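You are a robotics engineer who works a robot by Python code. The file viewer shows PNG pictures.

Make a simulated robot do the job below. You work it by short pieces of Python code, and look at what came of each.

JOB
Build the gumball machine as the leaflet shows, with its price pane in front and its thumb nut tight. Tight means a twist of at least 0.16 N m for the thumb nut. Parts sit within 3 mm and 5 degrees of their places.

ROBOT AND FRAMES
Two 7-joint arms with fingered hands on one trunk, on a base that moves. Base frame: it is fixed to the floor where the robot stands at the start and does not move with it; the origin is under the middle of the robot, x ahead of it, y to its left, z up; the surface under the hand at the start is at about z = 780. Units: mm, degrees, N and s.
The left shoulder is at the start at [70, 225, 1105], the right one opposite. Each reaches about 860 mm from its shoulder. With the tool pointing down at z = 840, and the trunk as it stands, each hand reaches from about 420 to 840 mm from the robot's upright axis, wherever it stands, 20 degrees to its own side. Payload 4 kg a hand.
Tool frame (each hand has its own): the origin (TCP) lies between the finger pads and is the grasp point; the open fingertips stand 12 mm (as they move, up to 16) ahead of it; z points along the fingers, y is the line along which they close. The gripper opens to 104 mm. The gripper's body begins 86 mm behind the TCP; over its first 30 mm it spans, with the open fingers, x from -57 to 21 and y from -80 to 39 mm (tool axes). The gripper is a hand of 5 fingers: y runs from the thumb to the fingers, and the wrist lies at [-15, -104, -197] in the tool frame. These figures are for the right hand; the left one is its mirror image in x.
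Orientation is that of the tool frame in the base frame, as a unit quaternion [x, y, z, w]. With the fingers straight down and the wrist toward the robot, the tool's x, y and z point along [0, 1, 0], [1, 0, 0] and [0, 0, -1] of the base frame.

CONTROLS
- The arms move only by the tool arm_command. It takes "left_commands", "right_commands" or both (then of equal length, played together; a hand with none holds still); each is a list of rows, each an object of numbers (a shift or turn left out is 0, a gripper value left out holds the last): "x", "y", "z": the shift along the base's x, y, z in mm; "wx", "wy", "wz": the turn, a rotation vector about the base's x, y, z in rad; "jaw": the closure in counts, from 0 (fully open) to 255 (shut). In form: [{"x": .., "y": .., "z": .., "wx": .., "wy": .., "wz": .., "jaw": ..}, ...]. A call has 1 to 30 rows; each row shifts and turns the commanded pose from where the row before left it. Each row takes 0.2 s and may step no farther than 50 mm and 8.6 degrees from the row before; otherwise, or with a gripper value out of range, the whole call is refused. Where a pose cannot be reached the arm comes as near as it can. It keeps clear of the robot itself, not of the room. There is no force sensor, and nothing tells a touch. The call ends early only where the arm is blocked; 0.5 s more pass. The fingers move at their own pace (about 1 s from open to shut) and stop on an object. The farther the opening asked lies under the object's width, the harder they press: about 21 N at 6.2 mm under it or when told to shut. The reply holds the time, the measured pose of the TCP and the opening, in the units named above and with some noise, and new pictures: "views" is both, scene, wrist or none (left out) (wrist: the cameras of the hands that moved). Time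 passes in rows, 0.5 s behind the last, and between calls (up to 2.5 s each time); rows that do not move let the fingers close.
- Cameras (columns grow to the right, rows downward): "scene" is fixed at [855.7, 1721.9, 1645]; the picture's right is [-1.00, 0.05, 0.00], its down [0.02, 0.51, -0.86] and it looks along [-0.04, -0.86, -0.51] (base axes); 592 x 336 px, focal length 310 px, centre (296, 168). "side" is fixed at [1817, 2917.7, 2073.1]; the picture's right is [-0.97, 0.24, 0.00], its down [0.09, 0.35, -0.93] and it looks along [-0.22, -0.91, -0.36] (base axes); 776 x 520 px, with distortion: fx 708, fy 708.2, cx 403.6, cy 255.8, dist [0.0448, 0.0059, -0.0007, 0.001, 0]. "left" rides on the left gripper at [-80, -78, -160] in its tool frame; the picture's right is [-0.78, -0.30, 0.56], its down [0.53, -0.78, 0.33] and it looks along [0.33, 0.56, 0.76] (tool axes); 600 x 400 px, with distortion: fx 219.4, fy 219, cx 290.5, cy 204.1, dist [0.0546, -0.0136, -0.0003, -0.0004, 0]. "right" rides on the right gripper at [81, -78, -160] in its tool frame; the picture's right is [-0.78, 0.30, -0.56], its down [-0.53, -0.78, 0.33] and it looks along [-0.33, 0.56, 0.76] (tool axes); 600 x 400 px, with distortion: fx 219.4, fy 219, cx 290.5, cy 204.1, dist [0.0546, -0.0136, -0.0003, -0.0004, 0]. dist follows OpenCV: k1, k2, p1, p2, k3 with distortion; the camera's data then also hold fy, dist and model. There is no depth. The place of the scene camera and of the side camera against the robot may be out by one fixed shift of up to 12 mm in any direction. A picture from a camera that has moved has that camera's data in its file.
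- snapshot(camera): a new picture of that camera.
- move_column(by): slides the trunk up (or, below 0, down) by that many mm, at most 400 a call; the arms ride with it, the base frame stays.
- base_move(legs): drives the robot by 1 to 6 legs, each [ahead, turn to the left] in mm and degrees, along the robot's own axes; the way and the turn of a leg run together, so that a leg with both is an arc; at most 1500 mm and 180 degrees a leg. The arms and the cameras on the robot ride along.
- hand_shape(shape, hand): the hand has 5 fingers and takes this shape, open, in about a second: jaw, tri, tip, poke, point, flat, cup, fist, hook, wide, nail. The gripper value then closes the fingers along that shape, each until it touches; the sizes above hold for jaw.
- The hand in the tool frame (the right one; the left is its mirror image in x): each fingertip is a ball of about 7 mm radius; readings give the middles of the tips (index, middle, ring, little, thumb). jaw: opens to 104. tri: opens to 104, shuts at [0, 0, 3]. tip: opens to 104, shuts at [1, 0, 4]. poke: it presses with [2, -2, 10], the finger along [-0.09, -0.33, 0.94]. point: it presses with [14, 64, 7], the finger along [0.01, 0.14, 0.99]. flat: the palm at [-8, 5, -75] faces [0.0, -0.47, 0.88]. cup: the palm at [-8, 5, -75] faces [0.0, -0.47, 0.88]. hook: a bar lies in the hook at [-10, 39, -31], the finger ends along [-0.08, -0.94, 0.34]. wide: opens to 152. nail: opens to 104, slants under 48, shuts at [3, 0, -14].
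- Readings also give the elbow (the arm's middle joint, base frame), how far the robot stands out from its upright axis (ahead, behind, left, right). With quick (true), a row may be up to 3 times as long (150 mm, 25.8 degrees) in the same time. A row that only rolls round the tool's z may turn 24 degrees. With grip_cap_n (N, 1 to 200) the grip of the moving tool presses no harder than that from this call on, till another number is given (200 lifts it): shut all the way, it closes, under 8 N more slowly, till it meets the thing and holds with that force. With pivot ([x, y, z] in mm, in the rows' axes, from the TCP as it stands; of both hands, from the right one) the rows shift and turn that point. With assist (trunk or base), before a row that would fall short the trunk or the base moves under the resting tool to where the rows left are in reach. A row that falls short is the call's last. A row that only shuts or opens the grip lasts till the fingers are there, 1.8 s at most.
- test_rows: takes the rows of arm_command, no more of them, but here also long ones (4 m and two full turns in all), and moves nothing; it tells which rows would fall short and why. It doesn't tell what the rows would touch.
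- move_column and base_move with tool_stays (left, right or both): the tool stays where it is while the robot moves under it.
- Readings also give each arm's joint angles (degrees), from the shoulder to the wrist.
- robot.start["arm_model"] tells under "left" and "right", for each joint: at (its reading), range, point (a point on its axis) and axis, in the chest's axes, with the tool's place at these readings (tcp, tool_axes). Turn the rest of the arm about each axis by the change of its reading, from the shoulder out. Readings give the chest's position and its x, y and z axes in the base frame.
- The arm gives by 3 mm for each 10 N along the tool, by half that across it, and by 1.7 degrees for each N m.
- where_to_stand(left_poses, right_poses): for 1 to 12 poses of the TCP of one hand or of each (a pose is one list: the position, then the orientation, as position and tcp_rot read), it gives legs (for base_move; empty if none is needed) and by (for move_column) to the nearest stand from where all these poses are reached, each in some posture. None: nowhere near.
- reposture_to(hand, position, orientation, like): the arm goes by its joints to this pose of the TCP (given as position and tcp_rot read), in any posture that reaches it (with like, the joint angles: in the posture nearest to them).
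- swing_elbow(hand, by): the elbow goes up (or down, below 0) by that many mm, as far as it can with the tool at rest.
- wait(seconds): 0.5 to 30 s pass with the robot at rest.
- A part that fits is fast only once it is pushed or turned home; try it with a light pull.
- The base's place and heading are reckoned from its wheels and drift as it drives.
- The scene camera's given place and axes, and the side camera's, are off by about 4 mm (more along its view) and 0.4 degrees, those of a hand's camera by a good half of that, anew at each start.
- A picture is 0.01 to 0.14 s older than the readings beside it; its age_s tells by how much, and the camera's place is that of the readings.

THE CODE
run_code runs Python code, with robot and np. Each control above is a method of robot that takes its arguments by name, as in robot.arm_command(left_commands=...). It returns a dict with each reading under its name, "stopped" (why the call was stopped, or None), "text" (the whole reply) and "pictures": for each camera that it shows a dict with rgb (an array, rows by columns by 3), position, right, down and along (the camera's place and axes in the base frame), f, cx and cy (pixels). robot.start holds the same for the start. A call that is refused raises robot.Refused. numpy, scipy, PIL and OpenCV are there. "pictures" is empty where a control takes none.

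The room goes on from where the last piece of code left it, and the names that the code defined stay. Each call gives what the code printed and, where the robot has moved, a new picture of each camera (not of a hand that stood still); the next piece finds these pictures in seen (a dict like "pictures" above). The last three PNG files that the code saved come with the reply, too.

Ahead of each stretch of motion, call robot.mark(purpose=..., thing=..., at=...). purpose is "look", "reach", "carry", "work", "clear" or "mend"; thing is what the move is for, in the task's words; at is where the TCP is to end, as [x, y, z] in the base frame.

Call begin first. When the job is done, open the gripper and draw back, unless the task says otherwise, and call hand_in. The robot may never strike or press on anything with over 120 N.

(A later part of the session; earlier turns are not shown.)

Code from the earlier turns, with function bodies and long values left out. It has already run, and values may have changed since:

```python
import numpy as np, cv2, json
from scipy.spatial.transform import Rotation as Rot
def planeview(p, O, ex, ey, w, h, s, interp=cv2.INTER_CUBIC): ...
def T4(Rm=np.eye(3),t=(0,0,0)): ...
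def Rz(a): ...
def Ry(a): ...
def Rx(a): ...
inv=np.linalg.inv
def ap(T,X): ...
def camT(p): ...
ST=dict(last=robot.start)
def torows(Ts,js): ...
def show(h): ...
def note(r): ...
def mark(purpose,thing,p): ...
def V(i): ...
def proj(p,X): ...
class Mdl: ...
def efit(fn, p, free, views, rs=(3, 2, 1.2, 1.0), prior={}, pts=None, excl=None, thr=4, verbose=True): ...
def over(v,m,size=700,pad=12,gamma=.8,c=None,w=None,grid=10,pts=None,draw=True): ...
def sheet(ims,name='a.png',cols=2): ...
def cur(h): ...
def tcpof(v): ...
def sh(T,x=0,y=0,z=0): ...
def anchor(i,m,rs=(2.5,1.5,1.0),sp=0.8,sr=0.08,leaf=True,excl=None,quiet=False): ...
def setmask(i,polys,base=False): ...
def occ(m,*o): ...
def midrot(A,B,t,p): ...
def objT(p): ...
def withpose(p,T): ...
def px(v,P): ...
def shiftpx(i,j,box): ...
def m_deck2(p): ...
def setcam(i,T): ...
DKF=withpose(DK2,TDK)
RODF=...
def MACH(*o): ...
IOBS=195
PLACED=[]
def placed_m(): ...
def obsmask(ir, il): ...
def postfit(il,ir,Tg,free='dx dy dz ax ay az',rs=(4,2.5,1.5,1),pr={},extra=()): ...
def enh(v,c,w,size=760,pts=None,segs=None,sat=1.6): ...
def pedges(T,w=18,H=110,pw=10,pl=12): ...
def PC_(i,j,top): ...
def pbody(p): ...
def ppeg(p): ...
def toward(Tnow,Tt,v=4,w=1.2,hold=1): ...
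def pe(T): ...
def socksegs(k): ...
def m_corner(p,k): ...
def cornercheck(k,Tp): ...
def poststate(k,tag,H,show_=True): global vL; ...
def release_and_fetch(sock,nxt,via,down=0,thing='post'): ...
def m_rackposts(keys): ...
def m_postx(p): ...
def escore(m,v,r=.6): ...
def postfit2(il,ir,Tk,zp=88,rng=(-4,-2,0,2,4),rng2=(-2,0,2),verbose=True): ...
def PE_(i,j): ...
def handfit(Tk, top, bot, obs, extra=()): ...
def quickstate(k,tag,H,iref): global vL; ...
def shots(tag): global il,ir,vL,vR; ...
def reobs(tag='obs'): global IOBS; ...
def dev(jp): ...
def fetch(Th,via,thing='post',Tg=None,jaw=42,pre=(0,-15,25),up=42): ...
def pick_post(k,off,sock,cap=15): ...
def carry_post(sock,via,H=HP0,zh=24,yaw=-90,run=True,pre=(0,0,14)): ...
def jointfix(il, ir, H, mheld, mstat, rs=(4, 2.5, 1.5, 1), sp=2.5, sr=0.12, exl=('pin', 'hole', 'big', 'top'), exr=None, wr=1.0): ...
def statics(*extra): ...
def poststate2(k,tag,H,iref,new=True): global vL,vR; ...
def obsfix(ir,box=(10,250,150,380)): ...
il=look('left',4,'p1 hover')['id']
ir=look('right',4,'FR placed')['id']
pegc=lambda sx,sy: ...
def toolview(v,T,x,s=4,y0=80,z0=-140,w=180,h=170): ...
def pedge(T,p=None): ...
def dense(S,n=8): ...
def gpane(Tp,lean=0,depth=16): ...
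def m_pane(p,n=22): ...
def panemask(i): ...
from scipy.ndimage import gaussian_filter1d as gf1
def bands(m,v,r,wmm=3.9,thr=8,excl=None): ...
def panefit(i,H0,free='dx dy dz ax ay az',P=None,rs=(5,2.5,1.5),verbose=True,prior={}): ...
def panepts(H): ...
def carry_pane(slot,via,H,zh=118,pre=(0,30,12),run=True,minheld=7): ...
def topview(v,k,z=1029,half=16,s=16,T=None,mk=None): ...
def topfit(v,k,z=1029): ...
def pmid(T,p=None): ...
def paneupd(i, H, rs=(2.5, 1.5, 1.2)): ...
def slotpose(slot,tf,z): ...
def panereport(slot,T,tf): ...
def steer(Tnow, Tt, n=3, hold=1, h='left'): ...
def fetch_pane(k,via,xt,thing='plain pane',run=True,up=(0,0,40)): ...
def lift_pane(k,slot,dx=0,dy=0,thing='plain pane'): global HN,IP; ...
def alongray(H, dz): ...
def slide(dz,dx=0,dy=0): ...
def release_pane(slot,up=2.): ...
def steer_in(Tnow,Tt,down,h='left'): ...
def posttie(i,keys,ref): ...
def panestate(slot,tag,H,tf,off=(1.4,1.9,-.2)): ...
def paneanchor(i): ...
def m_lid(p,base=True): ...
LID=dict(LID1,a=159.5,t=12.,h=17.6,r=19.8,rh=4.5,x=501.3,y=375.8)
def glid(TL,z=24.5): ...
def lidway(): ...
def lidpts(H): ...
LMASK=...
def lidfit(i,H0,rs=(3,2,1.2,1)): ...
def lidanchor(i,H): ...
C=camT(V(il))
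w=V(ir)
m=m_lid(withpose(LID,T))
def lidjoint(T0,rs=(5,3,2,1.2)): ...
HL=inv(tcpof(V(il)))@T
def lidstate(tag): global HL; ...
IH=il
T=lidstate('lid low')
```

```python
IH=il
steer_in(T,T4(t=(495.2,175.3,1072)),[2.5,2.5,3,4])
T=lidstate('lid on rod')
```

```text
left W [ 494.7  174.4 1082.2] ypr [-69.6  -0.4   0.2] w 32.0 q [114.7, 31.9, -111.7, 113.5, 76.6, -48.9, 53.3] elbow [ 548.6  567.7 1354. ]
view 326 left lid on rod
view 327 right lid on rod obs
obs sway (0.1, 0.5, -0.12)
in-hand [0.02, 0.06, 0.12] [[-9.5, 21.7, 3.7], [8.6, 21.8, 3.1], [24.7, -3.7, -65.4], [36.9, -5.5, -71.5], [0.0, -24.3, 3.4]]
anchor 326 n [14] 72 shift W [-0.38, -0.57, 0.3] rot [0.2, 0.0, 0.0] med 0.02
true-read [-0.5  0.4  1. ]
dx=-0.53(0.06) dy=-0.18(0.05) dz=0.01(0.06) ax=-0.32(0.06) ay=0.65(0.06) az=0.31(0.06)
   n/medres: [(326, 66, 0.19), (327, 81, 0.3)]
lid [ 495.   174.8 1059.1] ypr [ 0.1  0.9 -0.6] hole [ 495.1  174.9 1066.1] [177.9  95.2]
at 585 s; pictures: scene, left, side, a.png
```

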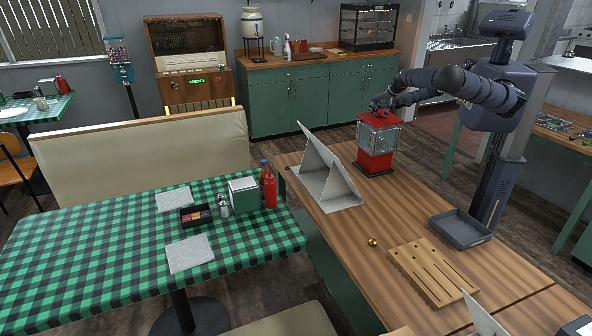

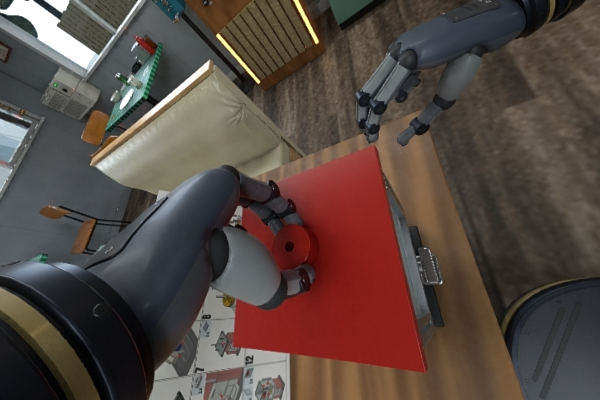

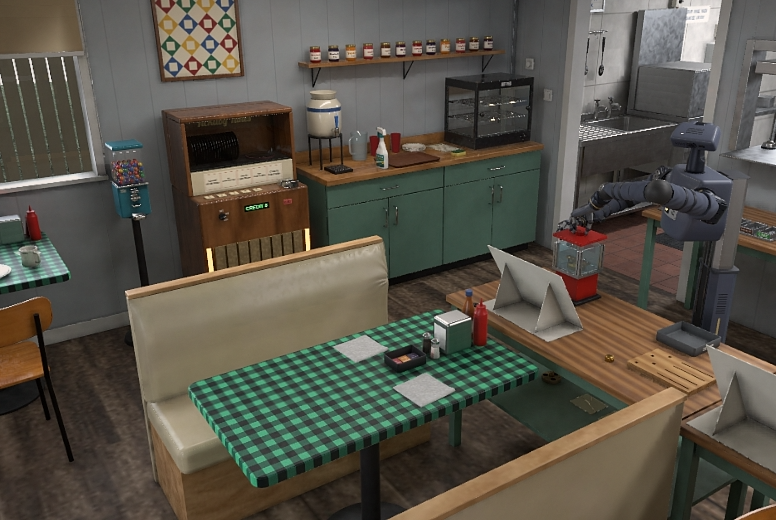

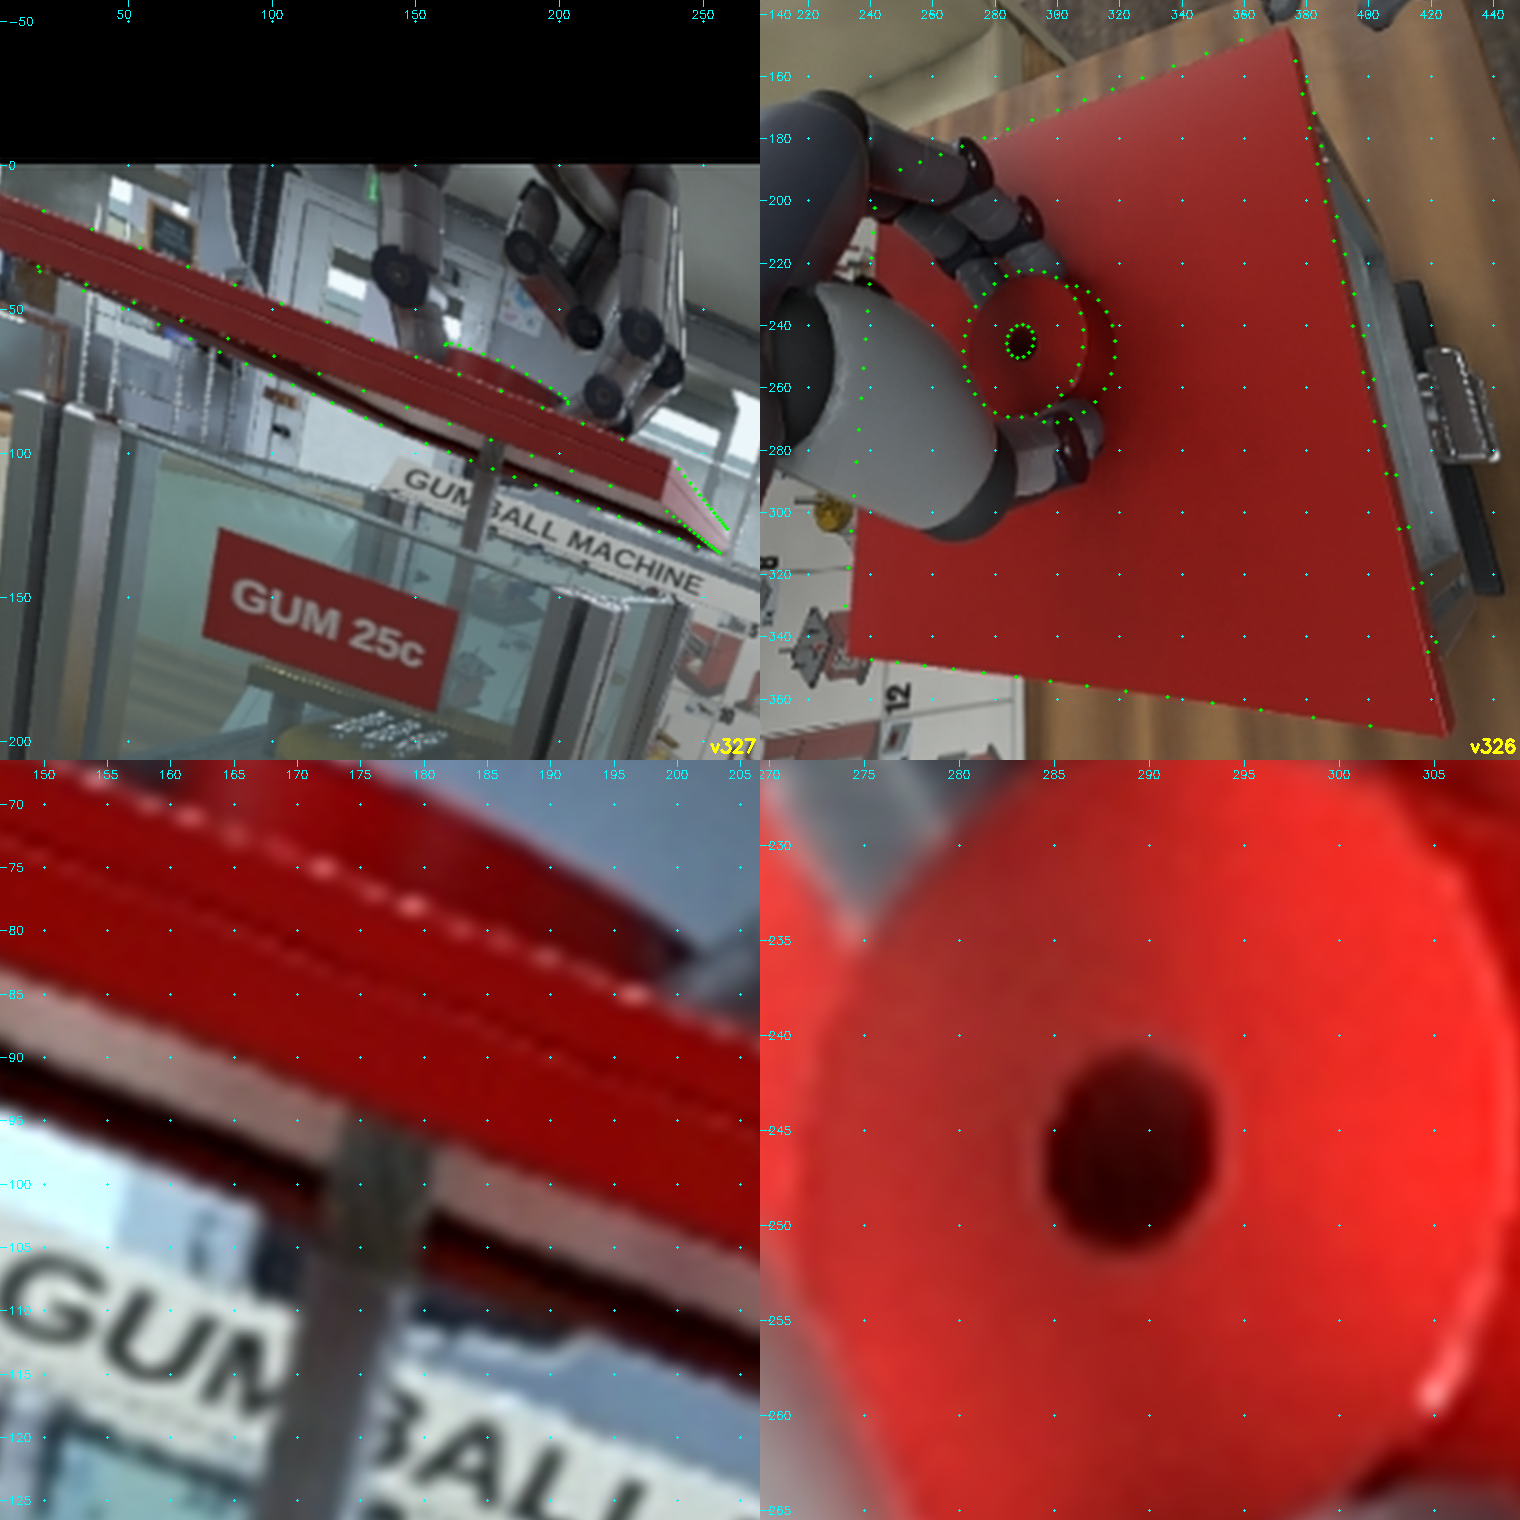

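```python
IH=il
steer(T,T4(Rz(.1)@Ry(.2)@Rx(-.15),(495.0,174.7,1032.3)),6)
T=lidstate('lid near posts')
w=V(ir);posts=sum([pe(k) for k in PLACED],[])
sheet([enh(w,(225,145),70),enh(w,(35,80),70)],'b.png')
```

```text
left W [ 494.1  172.4 1055.9] ypr [-69.5  -0.7   0.9] w 30.0 q [111.8, 30.9, -113.0, 113.8, 71.3, -48.4, 56.5] elbow [ 552.4  559.  1341.3]
view 328 left lid near posts
view 329 right lid near posts obs
obs sway (0.11, 0.5, -0.81)
in-hand [2.01, 4.5, 4.5] [[-9.1, 20.7, 3.9], [9.1, 22.5, 4.5], [24.7, -3.7, -65.4], [36.9, -5.5, -71.5], [1.7, -24.6, 3.2]]
anchor 328 n [13] 70 shift W [-1.15, -1.01, 0.38] rot [0.04, -0.03, -0.06] med 0.03
true-read [-1.1  0.5  1. ]
dx=-0.29(0.09) dy=1.15(0.14) dz=-1.46(0.07) ax=0.28(0.05) ay=1.40(0.06) az=-1.86(0.12)
   n/medres: [(328, 51, 0.39), (329, 81, 0.22)]
lid [ 493.8  174.4 1031.4] ypr [-1.5  1.7  0.3] hole [ 494.   174.4 1038.4] [172.2 120.7]
at 587 s; pictures: scene, left, side, a.png, b.png
```

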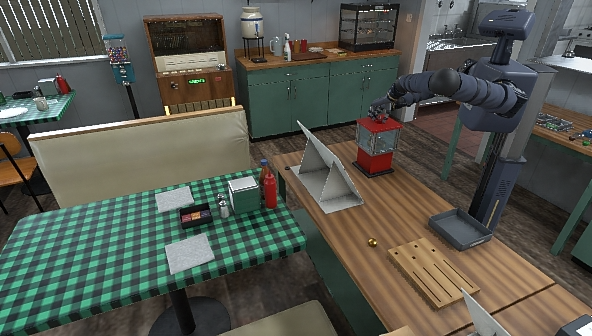

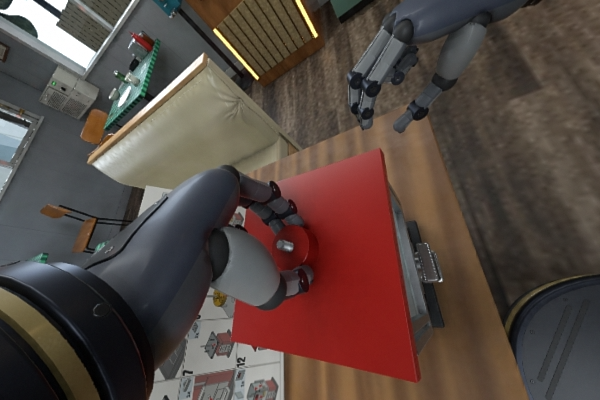

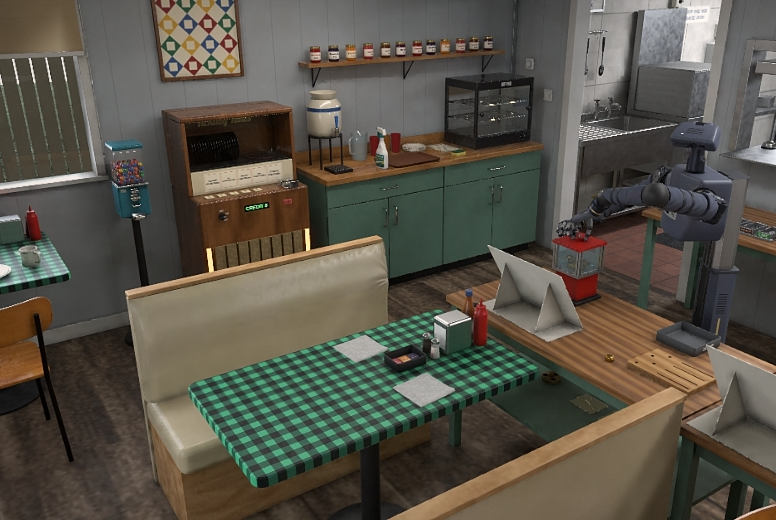

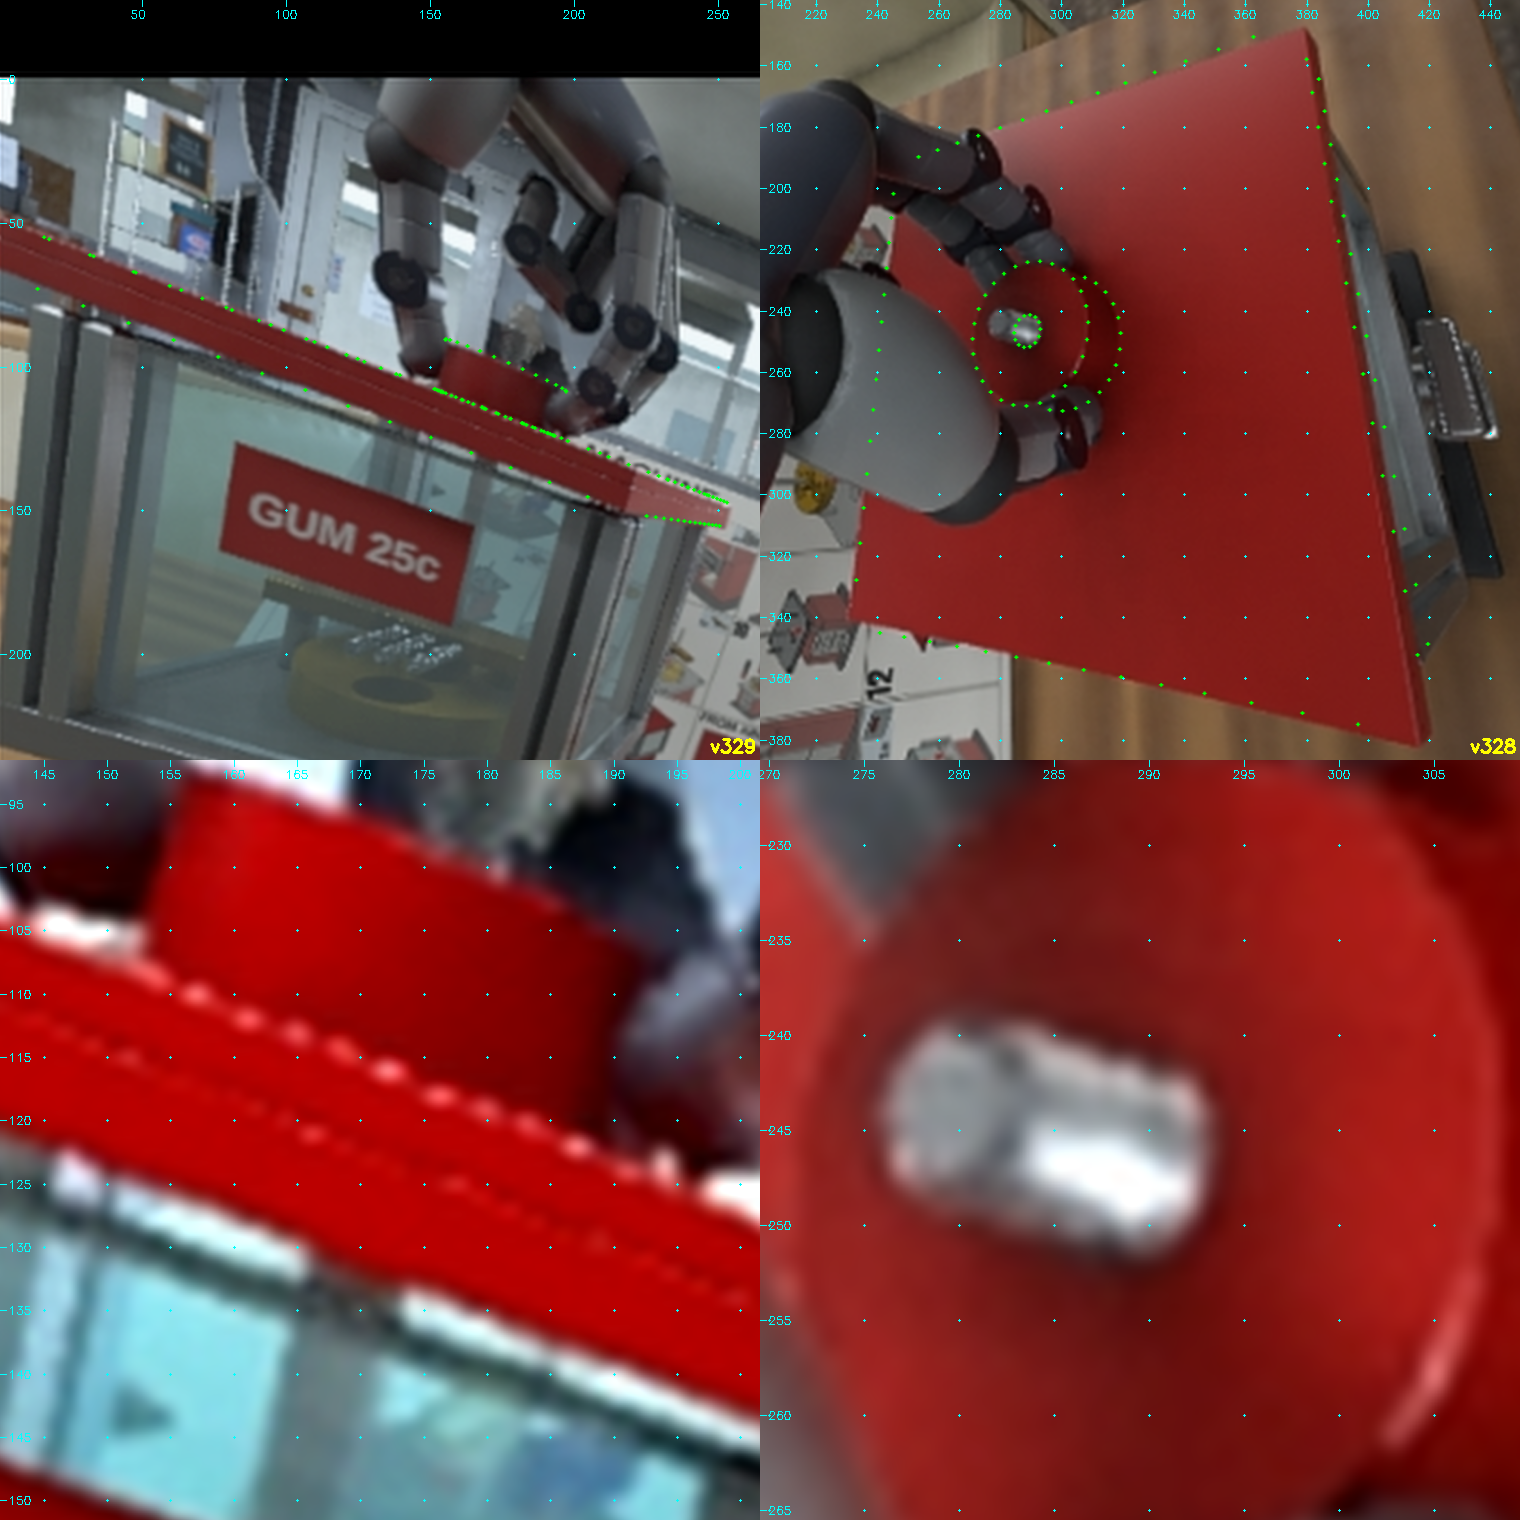

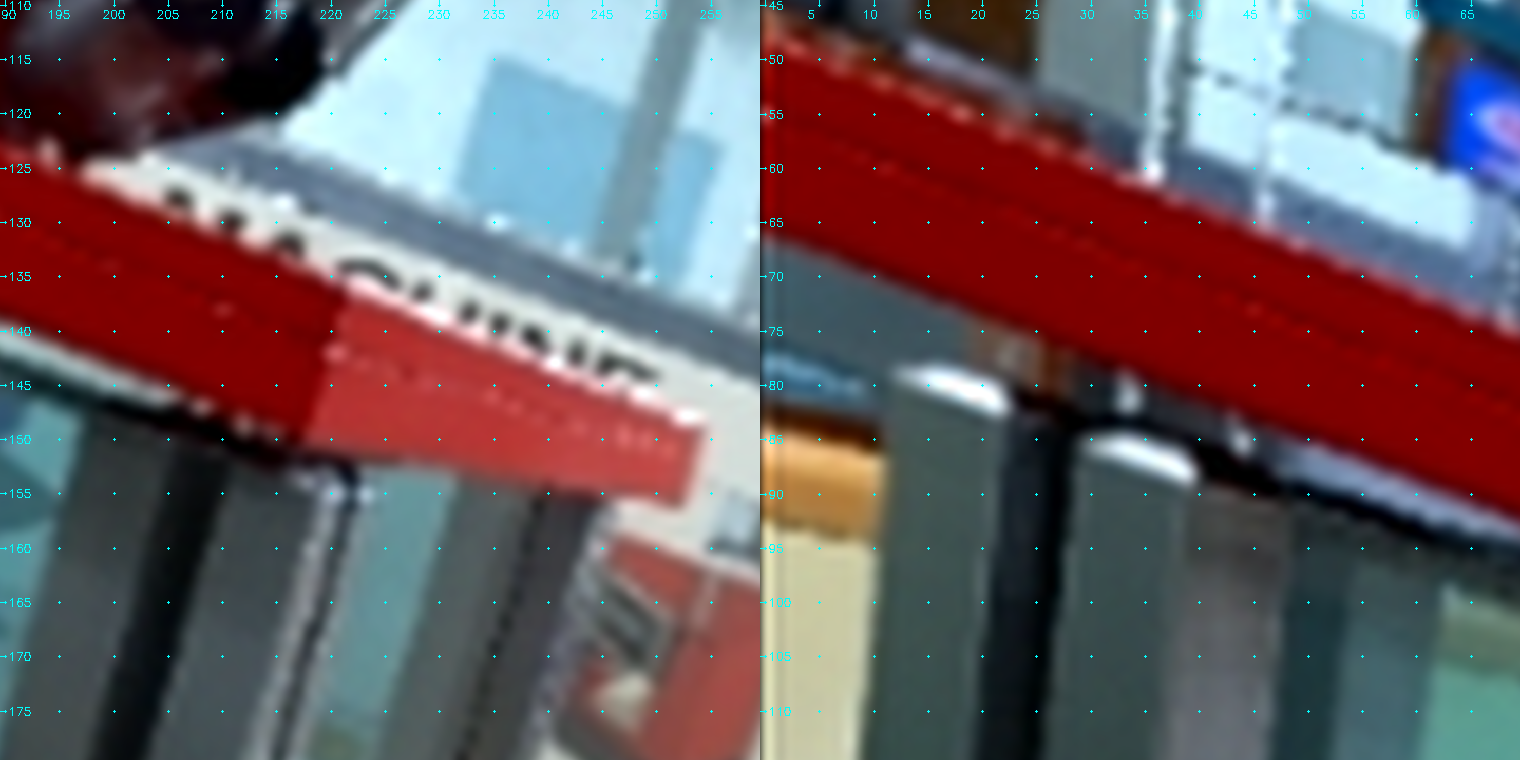

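```python
def lidjoint(T0,rs=(5,3,2,1.2)):
    q=efit(m_lid,withpose(LID,T0),'dx dy dz ax ay az',[V(il),V(ir)],rs=rs,thr=2,excl={il:['bossfoot','hole'],ir:['boss','hole']});T=objT(q)
    print('lid',T[:3,3],'ypr',Rot.from_matrix(T[:3,:3]).as_euler('ZYX',degrees=True),'hole',ap(T,[0,0,18]),'corners z',ap(T,np.array([[-75,-75,0],[-75,75,0],[75,-75,0],[75,75,0]]))[:,2]);return T
Hs=lidfit(il,HL,rs=(8,5,3,2,1.2))
T=lidjoint(tcpof(V(il))@Hs,rs=(4,3,2,1.2))
sheet([over(V(ir),m_lid(withpose(LID,T)),gamma=.8,size=760),over(V(il),m_lid(withpose(LID,T)),gamma=1,size=760),enh(V(ir),(232,145),56,segs=[ap(T,np.array([[-79.8,0,0],[-79.8,-79.8,0],[79.8,-79.8,0],[79.8,-79.8,12],[-79.8,-79.8,12],[-79.8,0,12]])),ap(T,np.array([[-79.8,-79.8,0],[-79.8,-79.8,12]]))])])
```

```text
dx=0.81(0.10) dy=0.08(0.07) dz=-1.00(0.18) ax=0.17(0.24) ay=-0.18(0.23) az=-1.30(0.07)
   n/medres: [(328, 72, 0.14)]
lid [ 494.6  174.5 1030.4] ypr [-2.8  1.5  0.4]
dx=-0.19(0.06) dy=-0.04(0.06) dz=0.11(0.07) ax=0.35(0.06) ay=0.50(0.07) az=0.09(0.06)
   n/medres: [(328, 63, 0.13), (329, 78, 0.34)]
lid [ 494.4  174.4 1030.6] ypr [-2.7  2.   0.8] hole [ 495.   174.2 1048.5] corners z [1032.2 1034.2 1026.9 1028.9]
at 587 s; pictures: a.png
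```

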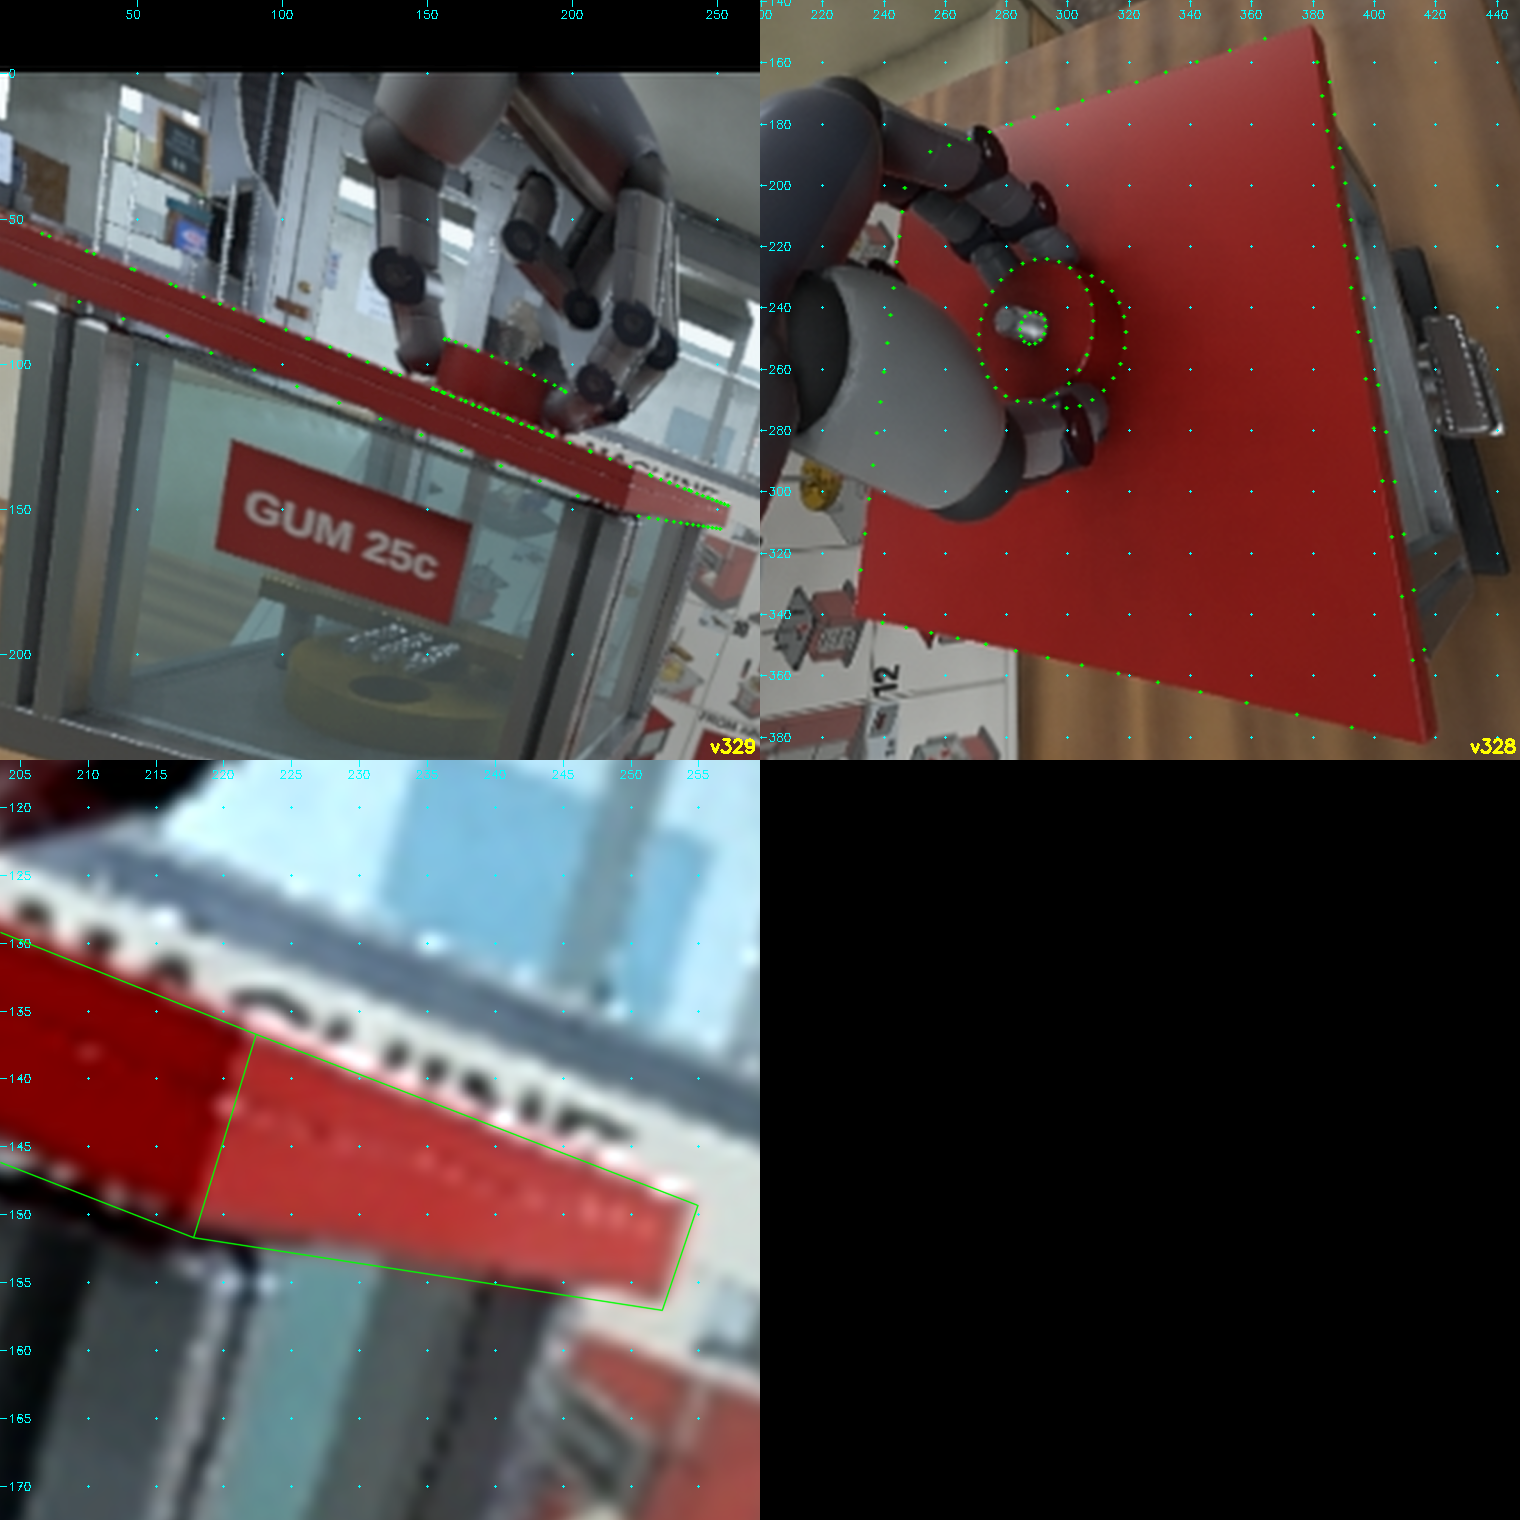

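```python
T=midrot(T,tcpof(V(il))@Hs,.4,T[:3,3]*.6+(tcpof(V(il))@Hs)[:3,3]*.4)
HL=inv(tcpof(V(il)))@T;print(ap(HL,[0,0,29.3]))
Tc=cur('left')
Ta=T4(Rz(-2.2),(494.8,174.5,1031.6));Tb=T4(Rz(.15),(494.9,174.5,1031.6))
Ts=[Tc,Ta@inv(T)@Tc,midrot(Ta,Tb,.5,Tb[:3,3])@inv(T)@Tc,Tb@inv(T)@Tc]
rows=torows(Ts,[255]*4);[r.pop('jaw') for r in rows];note(robot.arm_command(left_commands=rows+[{}]));show('left')
def lidstate(tag,rs=(6,4,2,1.2)):
    global HL
    shots(tag);C=camT(V(il));C[:3,3]+=(-.6,.8,.8);setcam(il,C);print(ST['last']['left_fingertips'])
    setmask(il,[LMASK]);HL=lidfit(il,HL,rs=rs);lidanchor(il,HL);T1=tcpof(V(il))@HL;w=V(ir)
    q=proj(w,ap(T1,np.array([[x,y,12] for x in(-80,80) for y in(-80,80)])))
    setmask(ir,[[(120,0),(300,0),(300,120),(q[0,0],q[0,1]-3),(120,q[0,1]-(q[0,0]-120)*.4-3)]])
    T=lidjoint(T1,rs=(3,2,1.2));print('boss top in tool',ap(inv(tcpof(V(il)))@T,[0,0,29.3]))
    sheet([over(V(ir),m_lid(withpose(LID,T)),gamma=.8,size=760),over(V(il),m_lid(withpose(LID,T)),gamma=1,size=760),enh(w,(228,150),70),enh(w,(35,85),70)]);return T1,T
T1,T=lidstate('lid squared')
```

```text
[ 2.7 -0.3 -2.8]
left W [ 493.6  171.8 1057.2] ypr [-66.6   0.8   2.4] w 30.5 q [111.9, 30.3, -112.9, 115.5, 66.5, -51.1, 62.8] elbow [ 555.8  557.2 1343.6]
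view 330 left lid squared
view 331 right lid squared obs
obs sway (0.11, 0.81, -0.19)
[[-9.1, 20.7, 3.9], [8.6, 21.6, 3.9], [24.7, -3.7, -65.4], [36.9, -5.5, -71.5], [-0.6, -24.6, 3.3]]
dx=-0.39(0.08) dy=-0.13(0.06) dz=-0.18(0.16) ax=-0.80(0.20) ay=-0.05(0.19) az=0.82(0.07)
   n/medres: [(330, 76, 0.14)]
lid [ 494.9  173.8 1031.5] ypr [ 0.9 -0.1 -0.9]
anchor 330 n [12] 82 shift W [-0.58, 1.44, 0.04] rot [0.18, 0.0, 0.06] med 0.03
true-read [-1.2  1.7  1. ]
dx=-0.38(0.07) dy=-0.06(0.06) dz=0.21(0.09) ax=0.26(0.06) ay=1.05(0.10) az=0.14(0.06)
   n/medres: [(330, 64, 0.22), (331, 75, 0.4)]
lid [ 493.9  174.5 1031.8] ypr [ 0.9  0.9 -0.7] hole [ 494.2  174.8 1049.8] corners z [1033.9 1032.1 1031.6 1029.8]
boss top in tool [ 2.5 -0.5 -2.8]
at 588 s; pictures: scene, side, a.png
```

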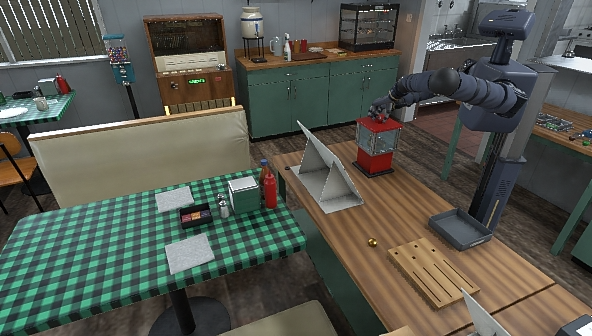

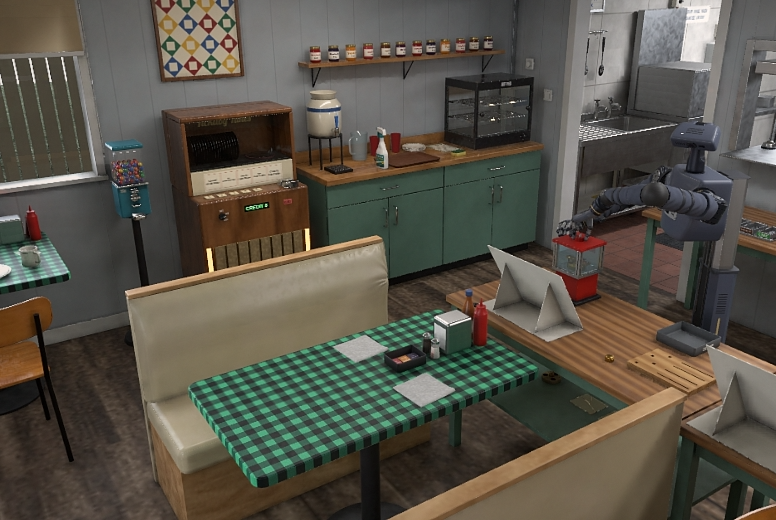

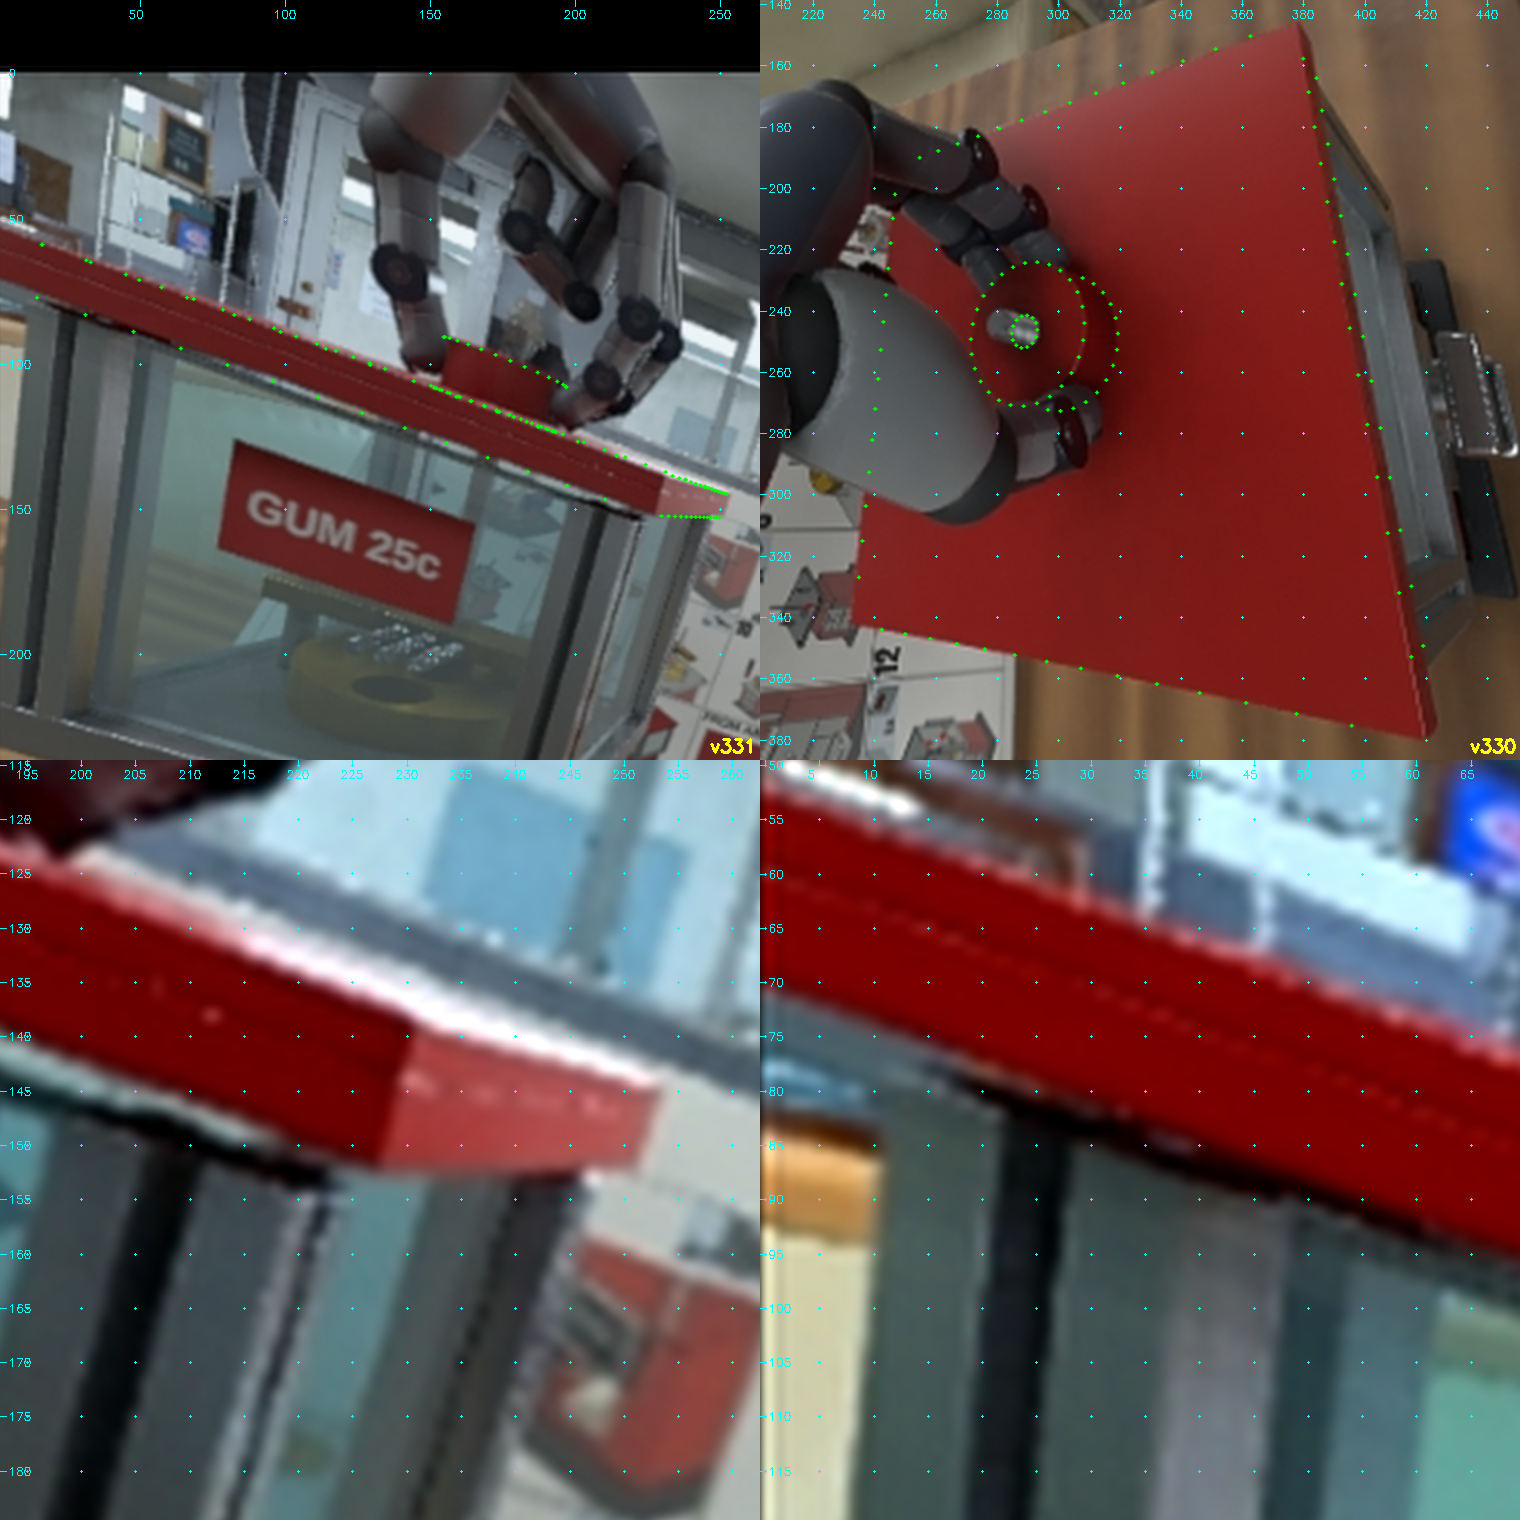

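```python
T1,T=lidstate('lid pre-lower')
```

```text
view 332 left lid pre-lower
view 333 right lid pre-lower obs
obs sway (0.11, 0.81, -0.19)
[[-9.1, 20.7, 3.9], [8.6, 21.6, 3.9], [24.7, -3.7, -65.4], [36.9, -5.5, -71.5], [-0.6, -24.6, 3.3]]
dx=-0.01(0.09) dy=0.00(0.06) dz=-0.03(0.17) ax=0.04(0.20) ay=0.03(0.21) az=0.00(0.07)
   n/medres: [(332, 76, 0.16)]
lid [ 494.9  173.8 1031.4] ypr [ 0.9 -0.1 -0.8]
anchor 332 n [12] 82 shift W [-0.58, 1.29, 0.05] rot [0.16, 0.0, 0.06] med 0.03
true-read [-1.2  1.6  1. ]
dx=-0.30(0.06) dy=-0.03(0.06) dz=0.19(0.09) ax=0.15(0.07) ay=0.85(0.08) az=0.11(0.05)
   n/medres: [(332, 64, 0.21), (333, 74, 0.44)]
lid [ 494.   174.5 1031.8] ypr [ 0.9  0.7 -0.7] hole [ 494.2  174.7 1049.8] corners z [1033.7 1031.8 1031.8 1029.9]
boss top in tool [ 2.5 -0.5 -2.8]
at 588 s; pictures: a.png
```

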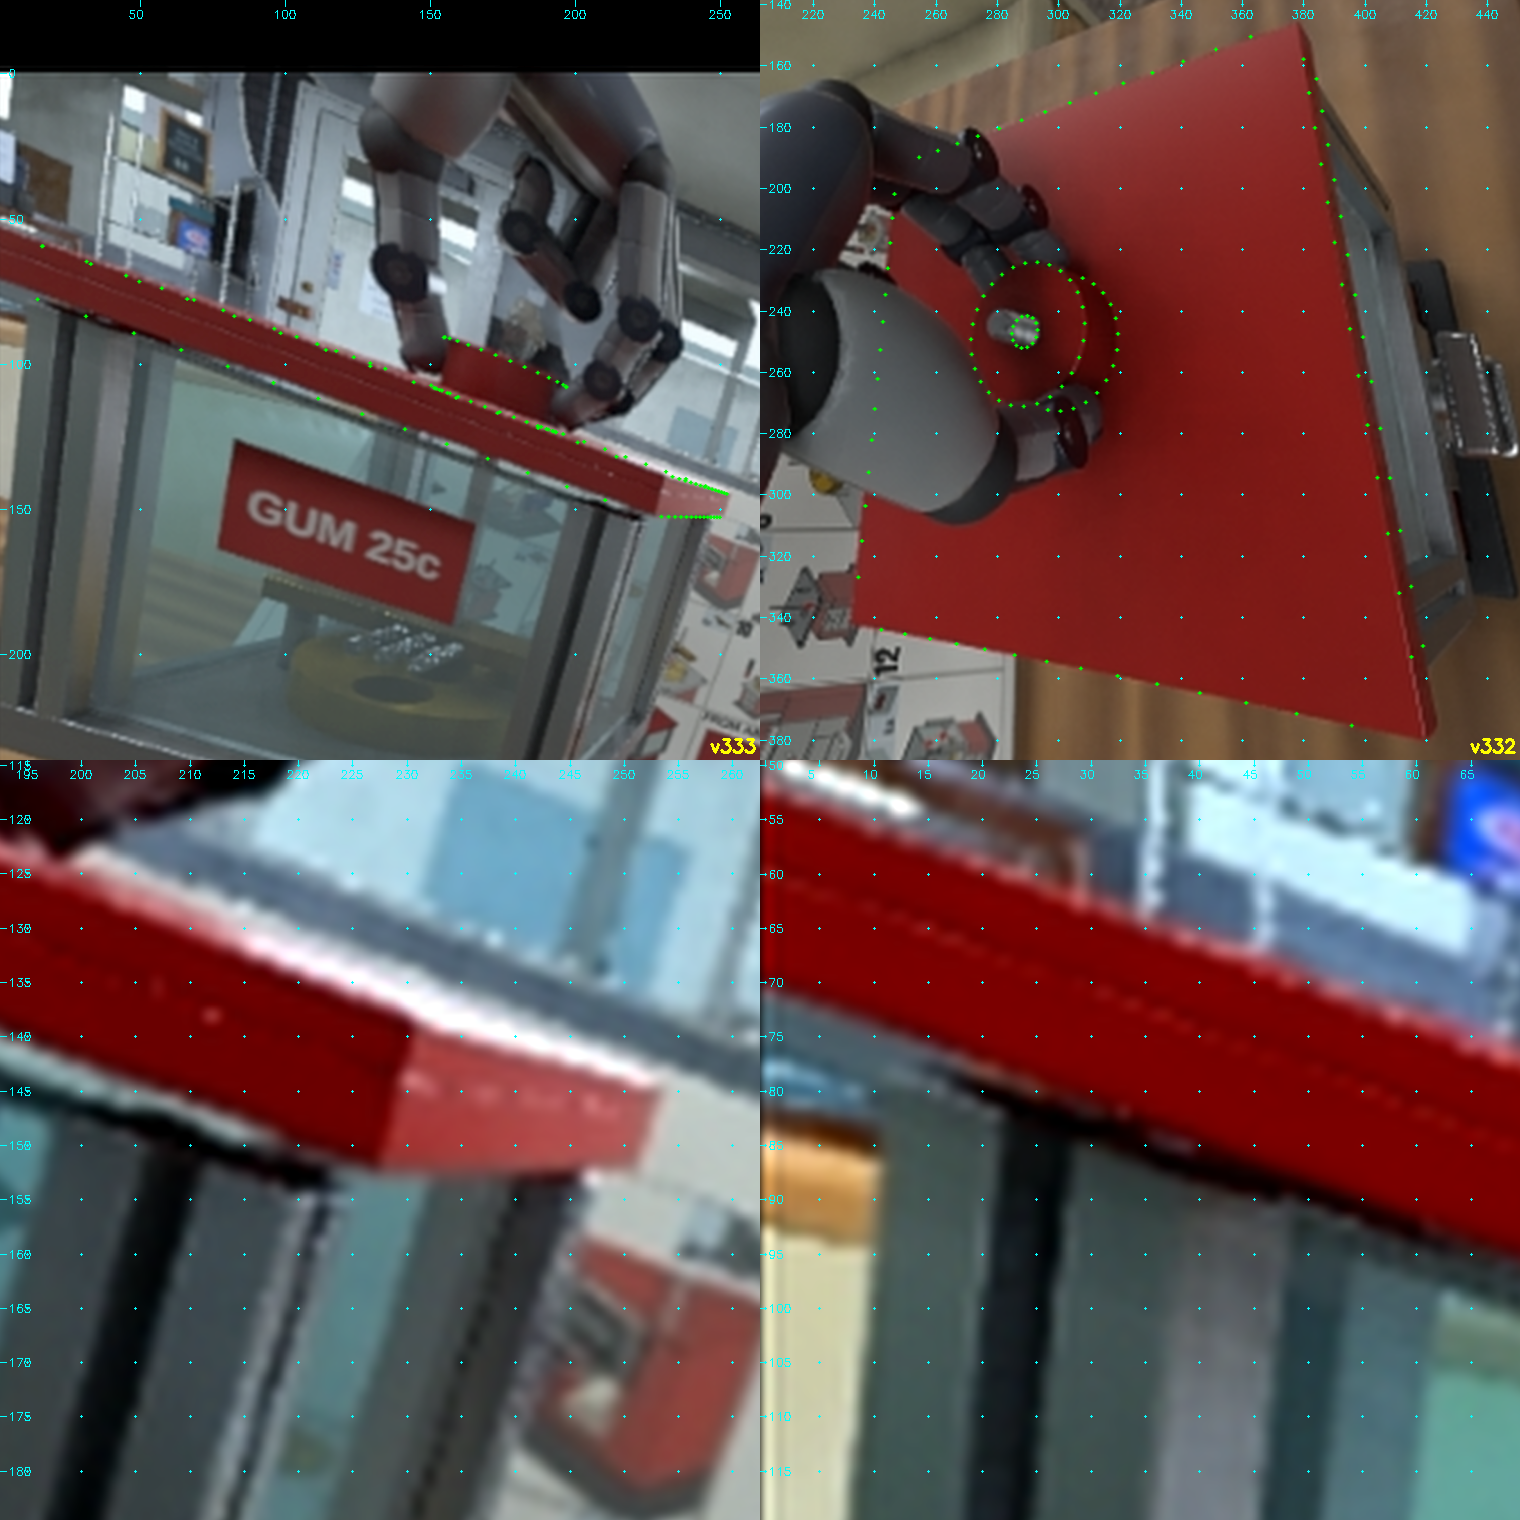

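```python
Tn=midrot(T1,T,.5,(T1[:3,3]+T[:3,3])/2)
Tt=T4(Rz(.15),(494.7,174.4,1031.3))
mark('carry','lid',sh(Tt@inv(Tn)@cur('left'),z=-6))
steer_in(Tn,Tt,[2,2,2],'left')
T1,T=lidstate('lid lowered 6')
```

```text
left W [ 495.   172.9 1050.7] ypr [-67.2   0.1   3. ] w 30.4 q [112.6, 29.6, -114.1, 115.1, 67.0, -50.4, 62.3] elbow [ 551.4  553.8 1345. ]
view 334 left lid lowered 6
view 335 right lid lowered 6 obs
obs sway (0.1, 1.0, -0.94)
[[-9.1, 20.7, 3.9], [8.6, 21.6, 3.9], [24.7, -3.7, -65.4], [36.9, -5.5, -71.5], [-1.2, -24.0, 2.5]]
dx=-0.44(0.09) dy=-0.58(0.06) dz=-0.01(0.16) ax=-0.99(0.21) ay=0.26(0.22) az=0.76(0.07)
   n/medres: [(334, 74, 0.14)]
lid [ 496.   174.7 1024.9] ypr [ 1.2 -0.2 -0.9]
anchor 334 n [13] 78 shift W [-1.68, 0.54, 0.34] rot [0.17, 0.01, 0.1] med 0.03
true-read [-2.3  0.8  1.3]
dx=-0.39(0.06) dy=-0.31(0.06) dz=1.04(0.10) ax=0.64(0.05) ay=0.72(0.09) az=0.15(0.05)
   n/medres: [(334, 63, 0.16), (335, 69, 0.33)]
lid [ 493.9  174.3 1026.4] ypr [ 1.1  0.5 -0.4] hole [ 494.1  174.5 1044.4] corners z [1027.5 1026.5 1026.2 1025.3]
boss top in tool [ 1.9 -0.2 -3.7]
at 590 s; pictures: scene, left, side, a.png
```

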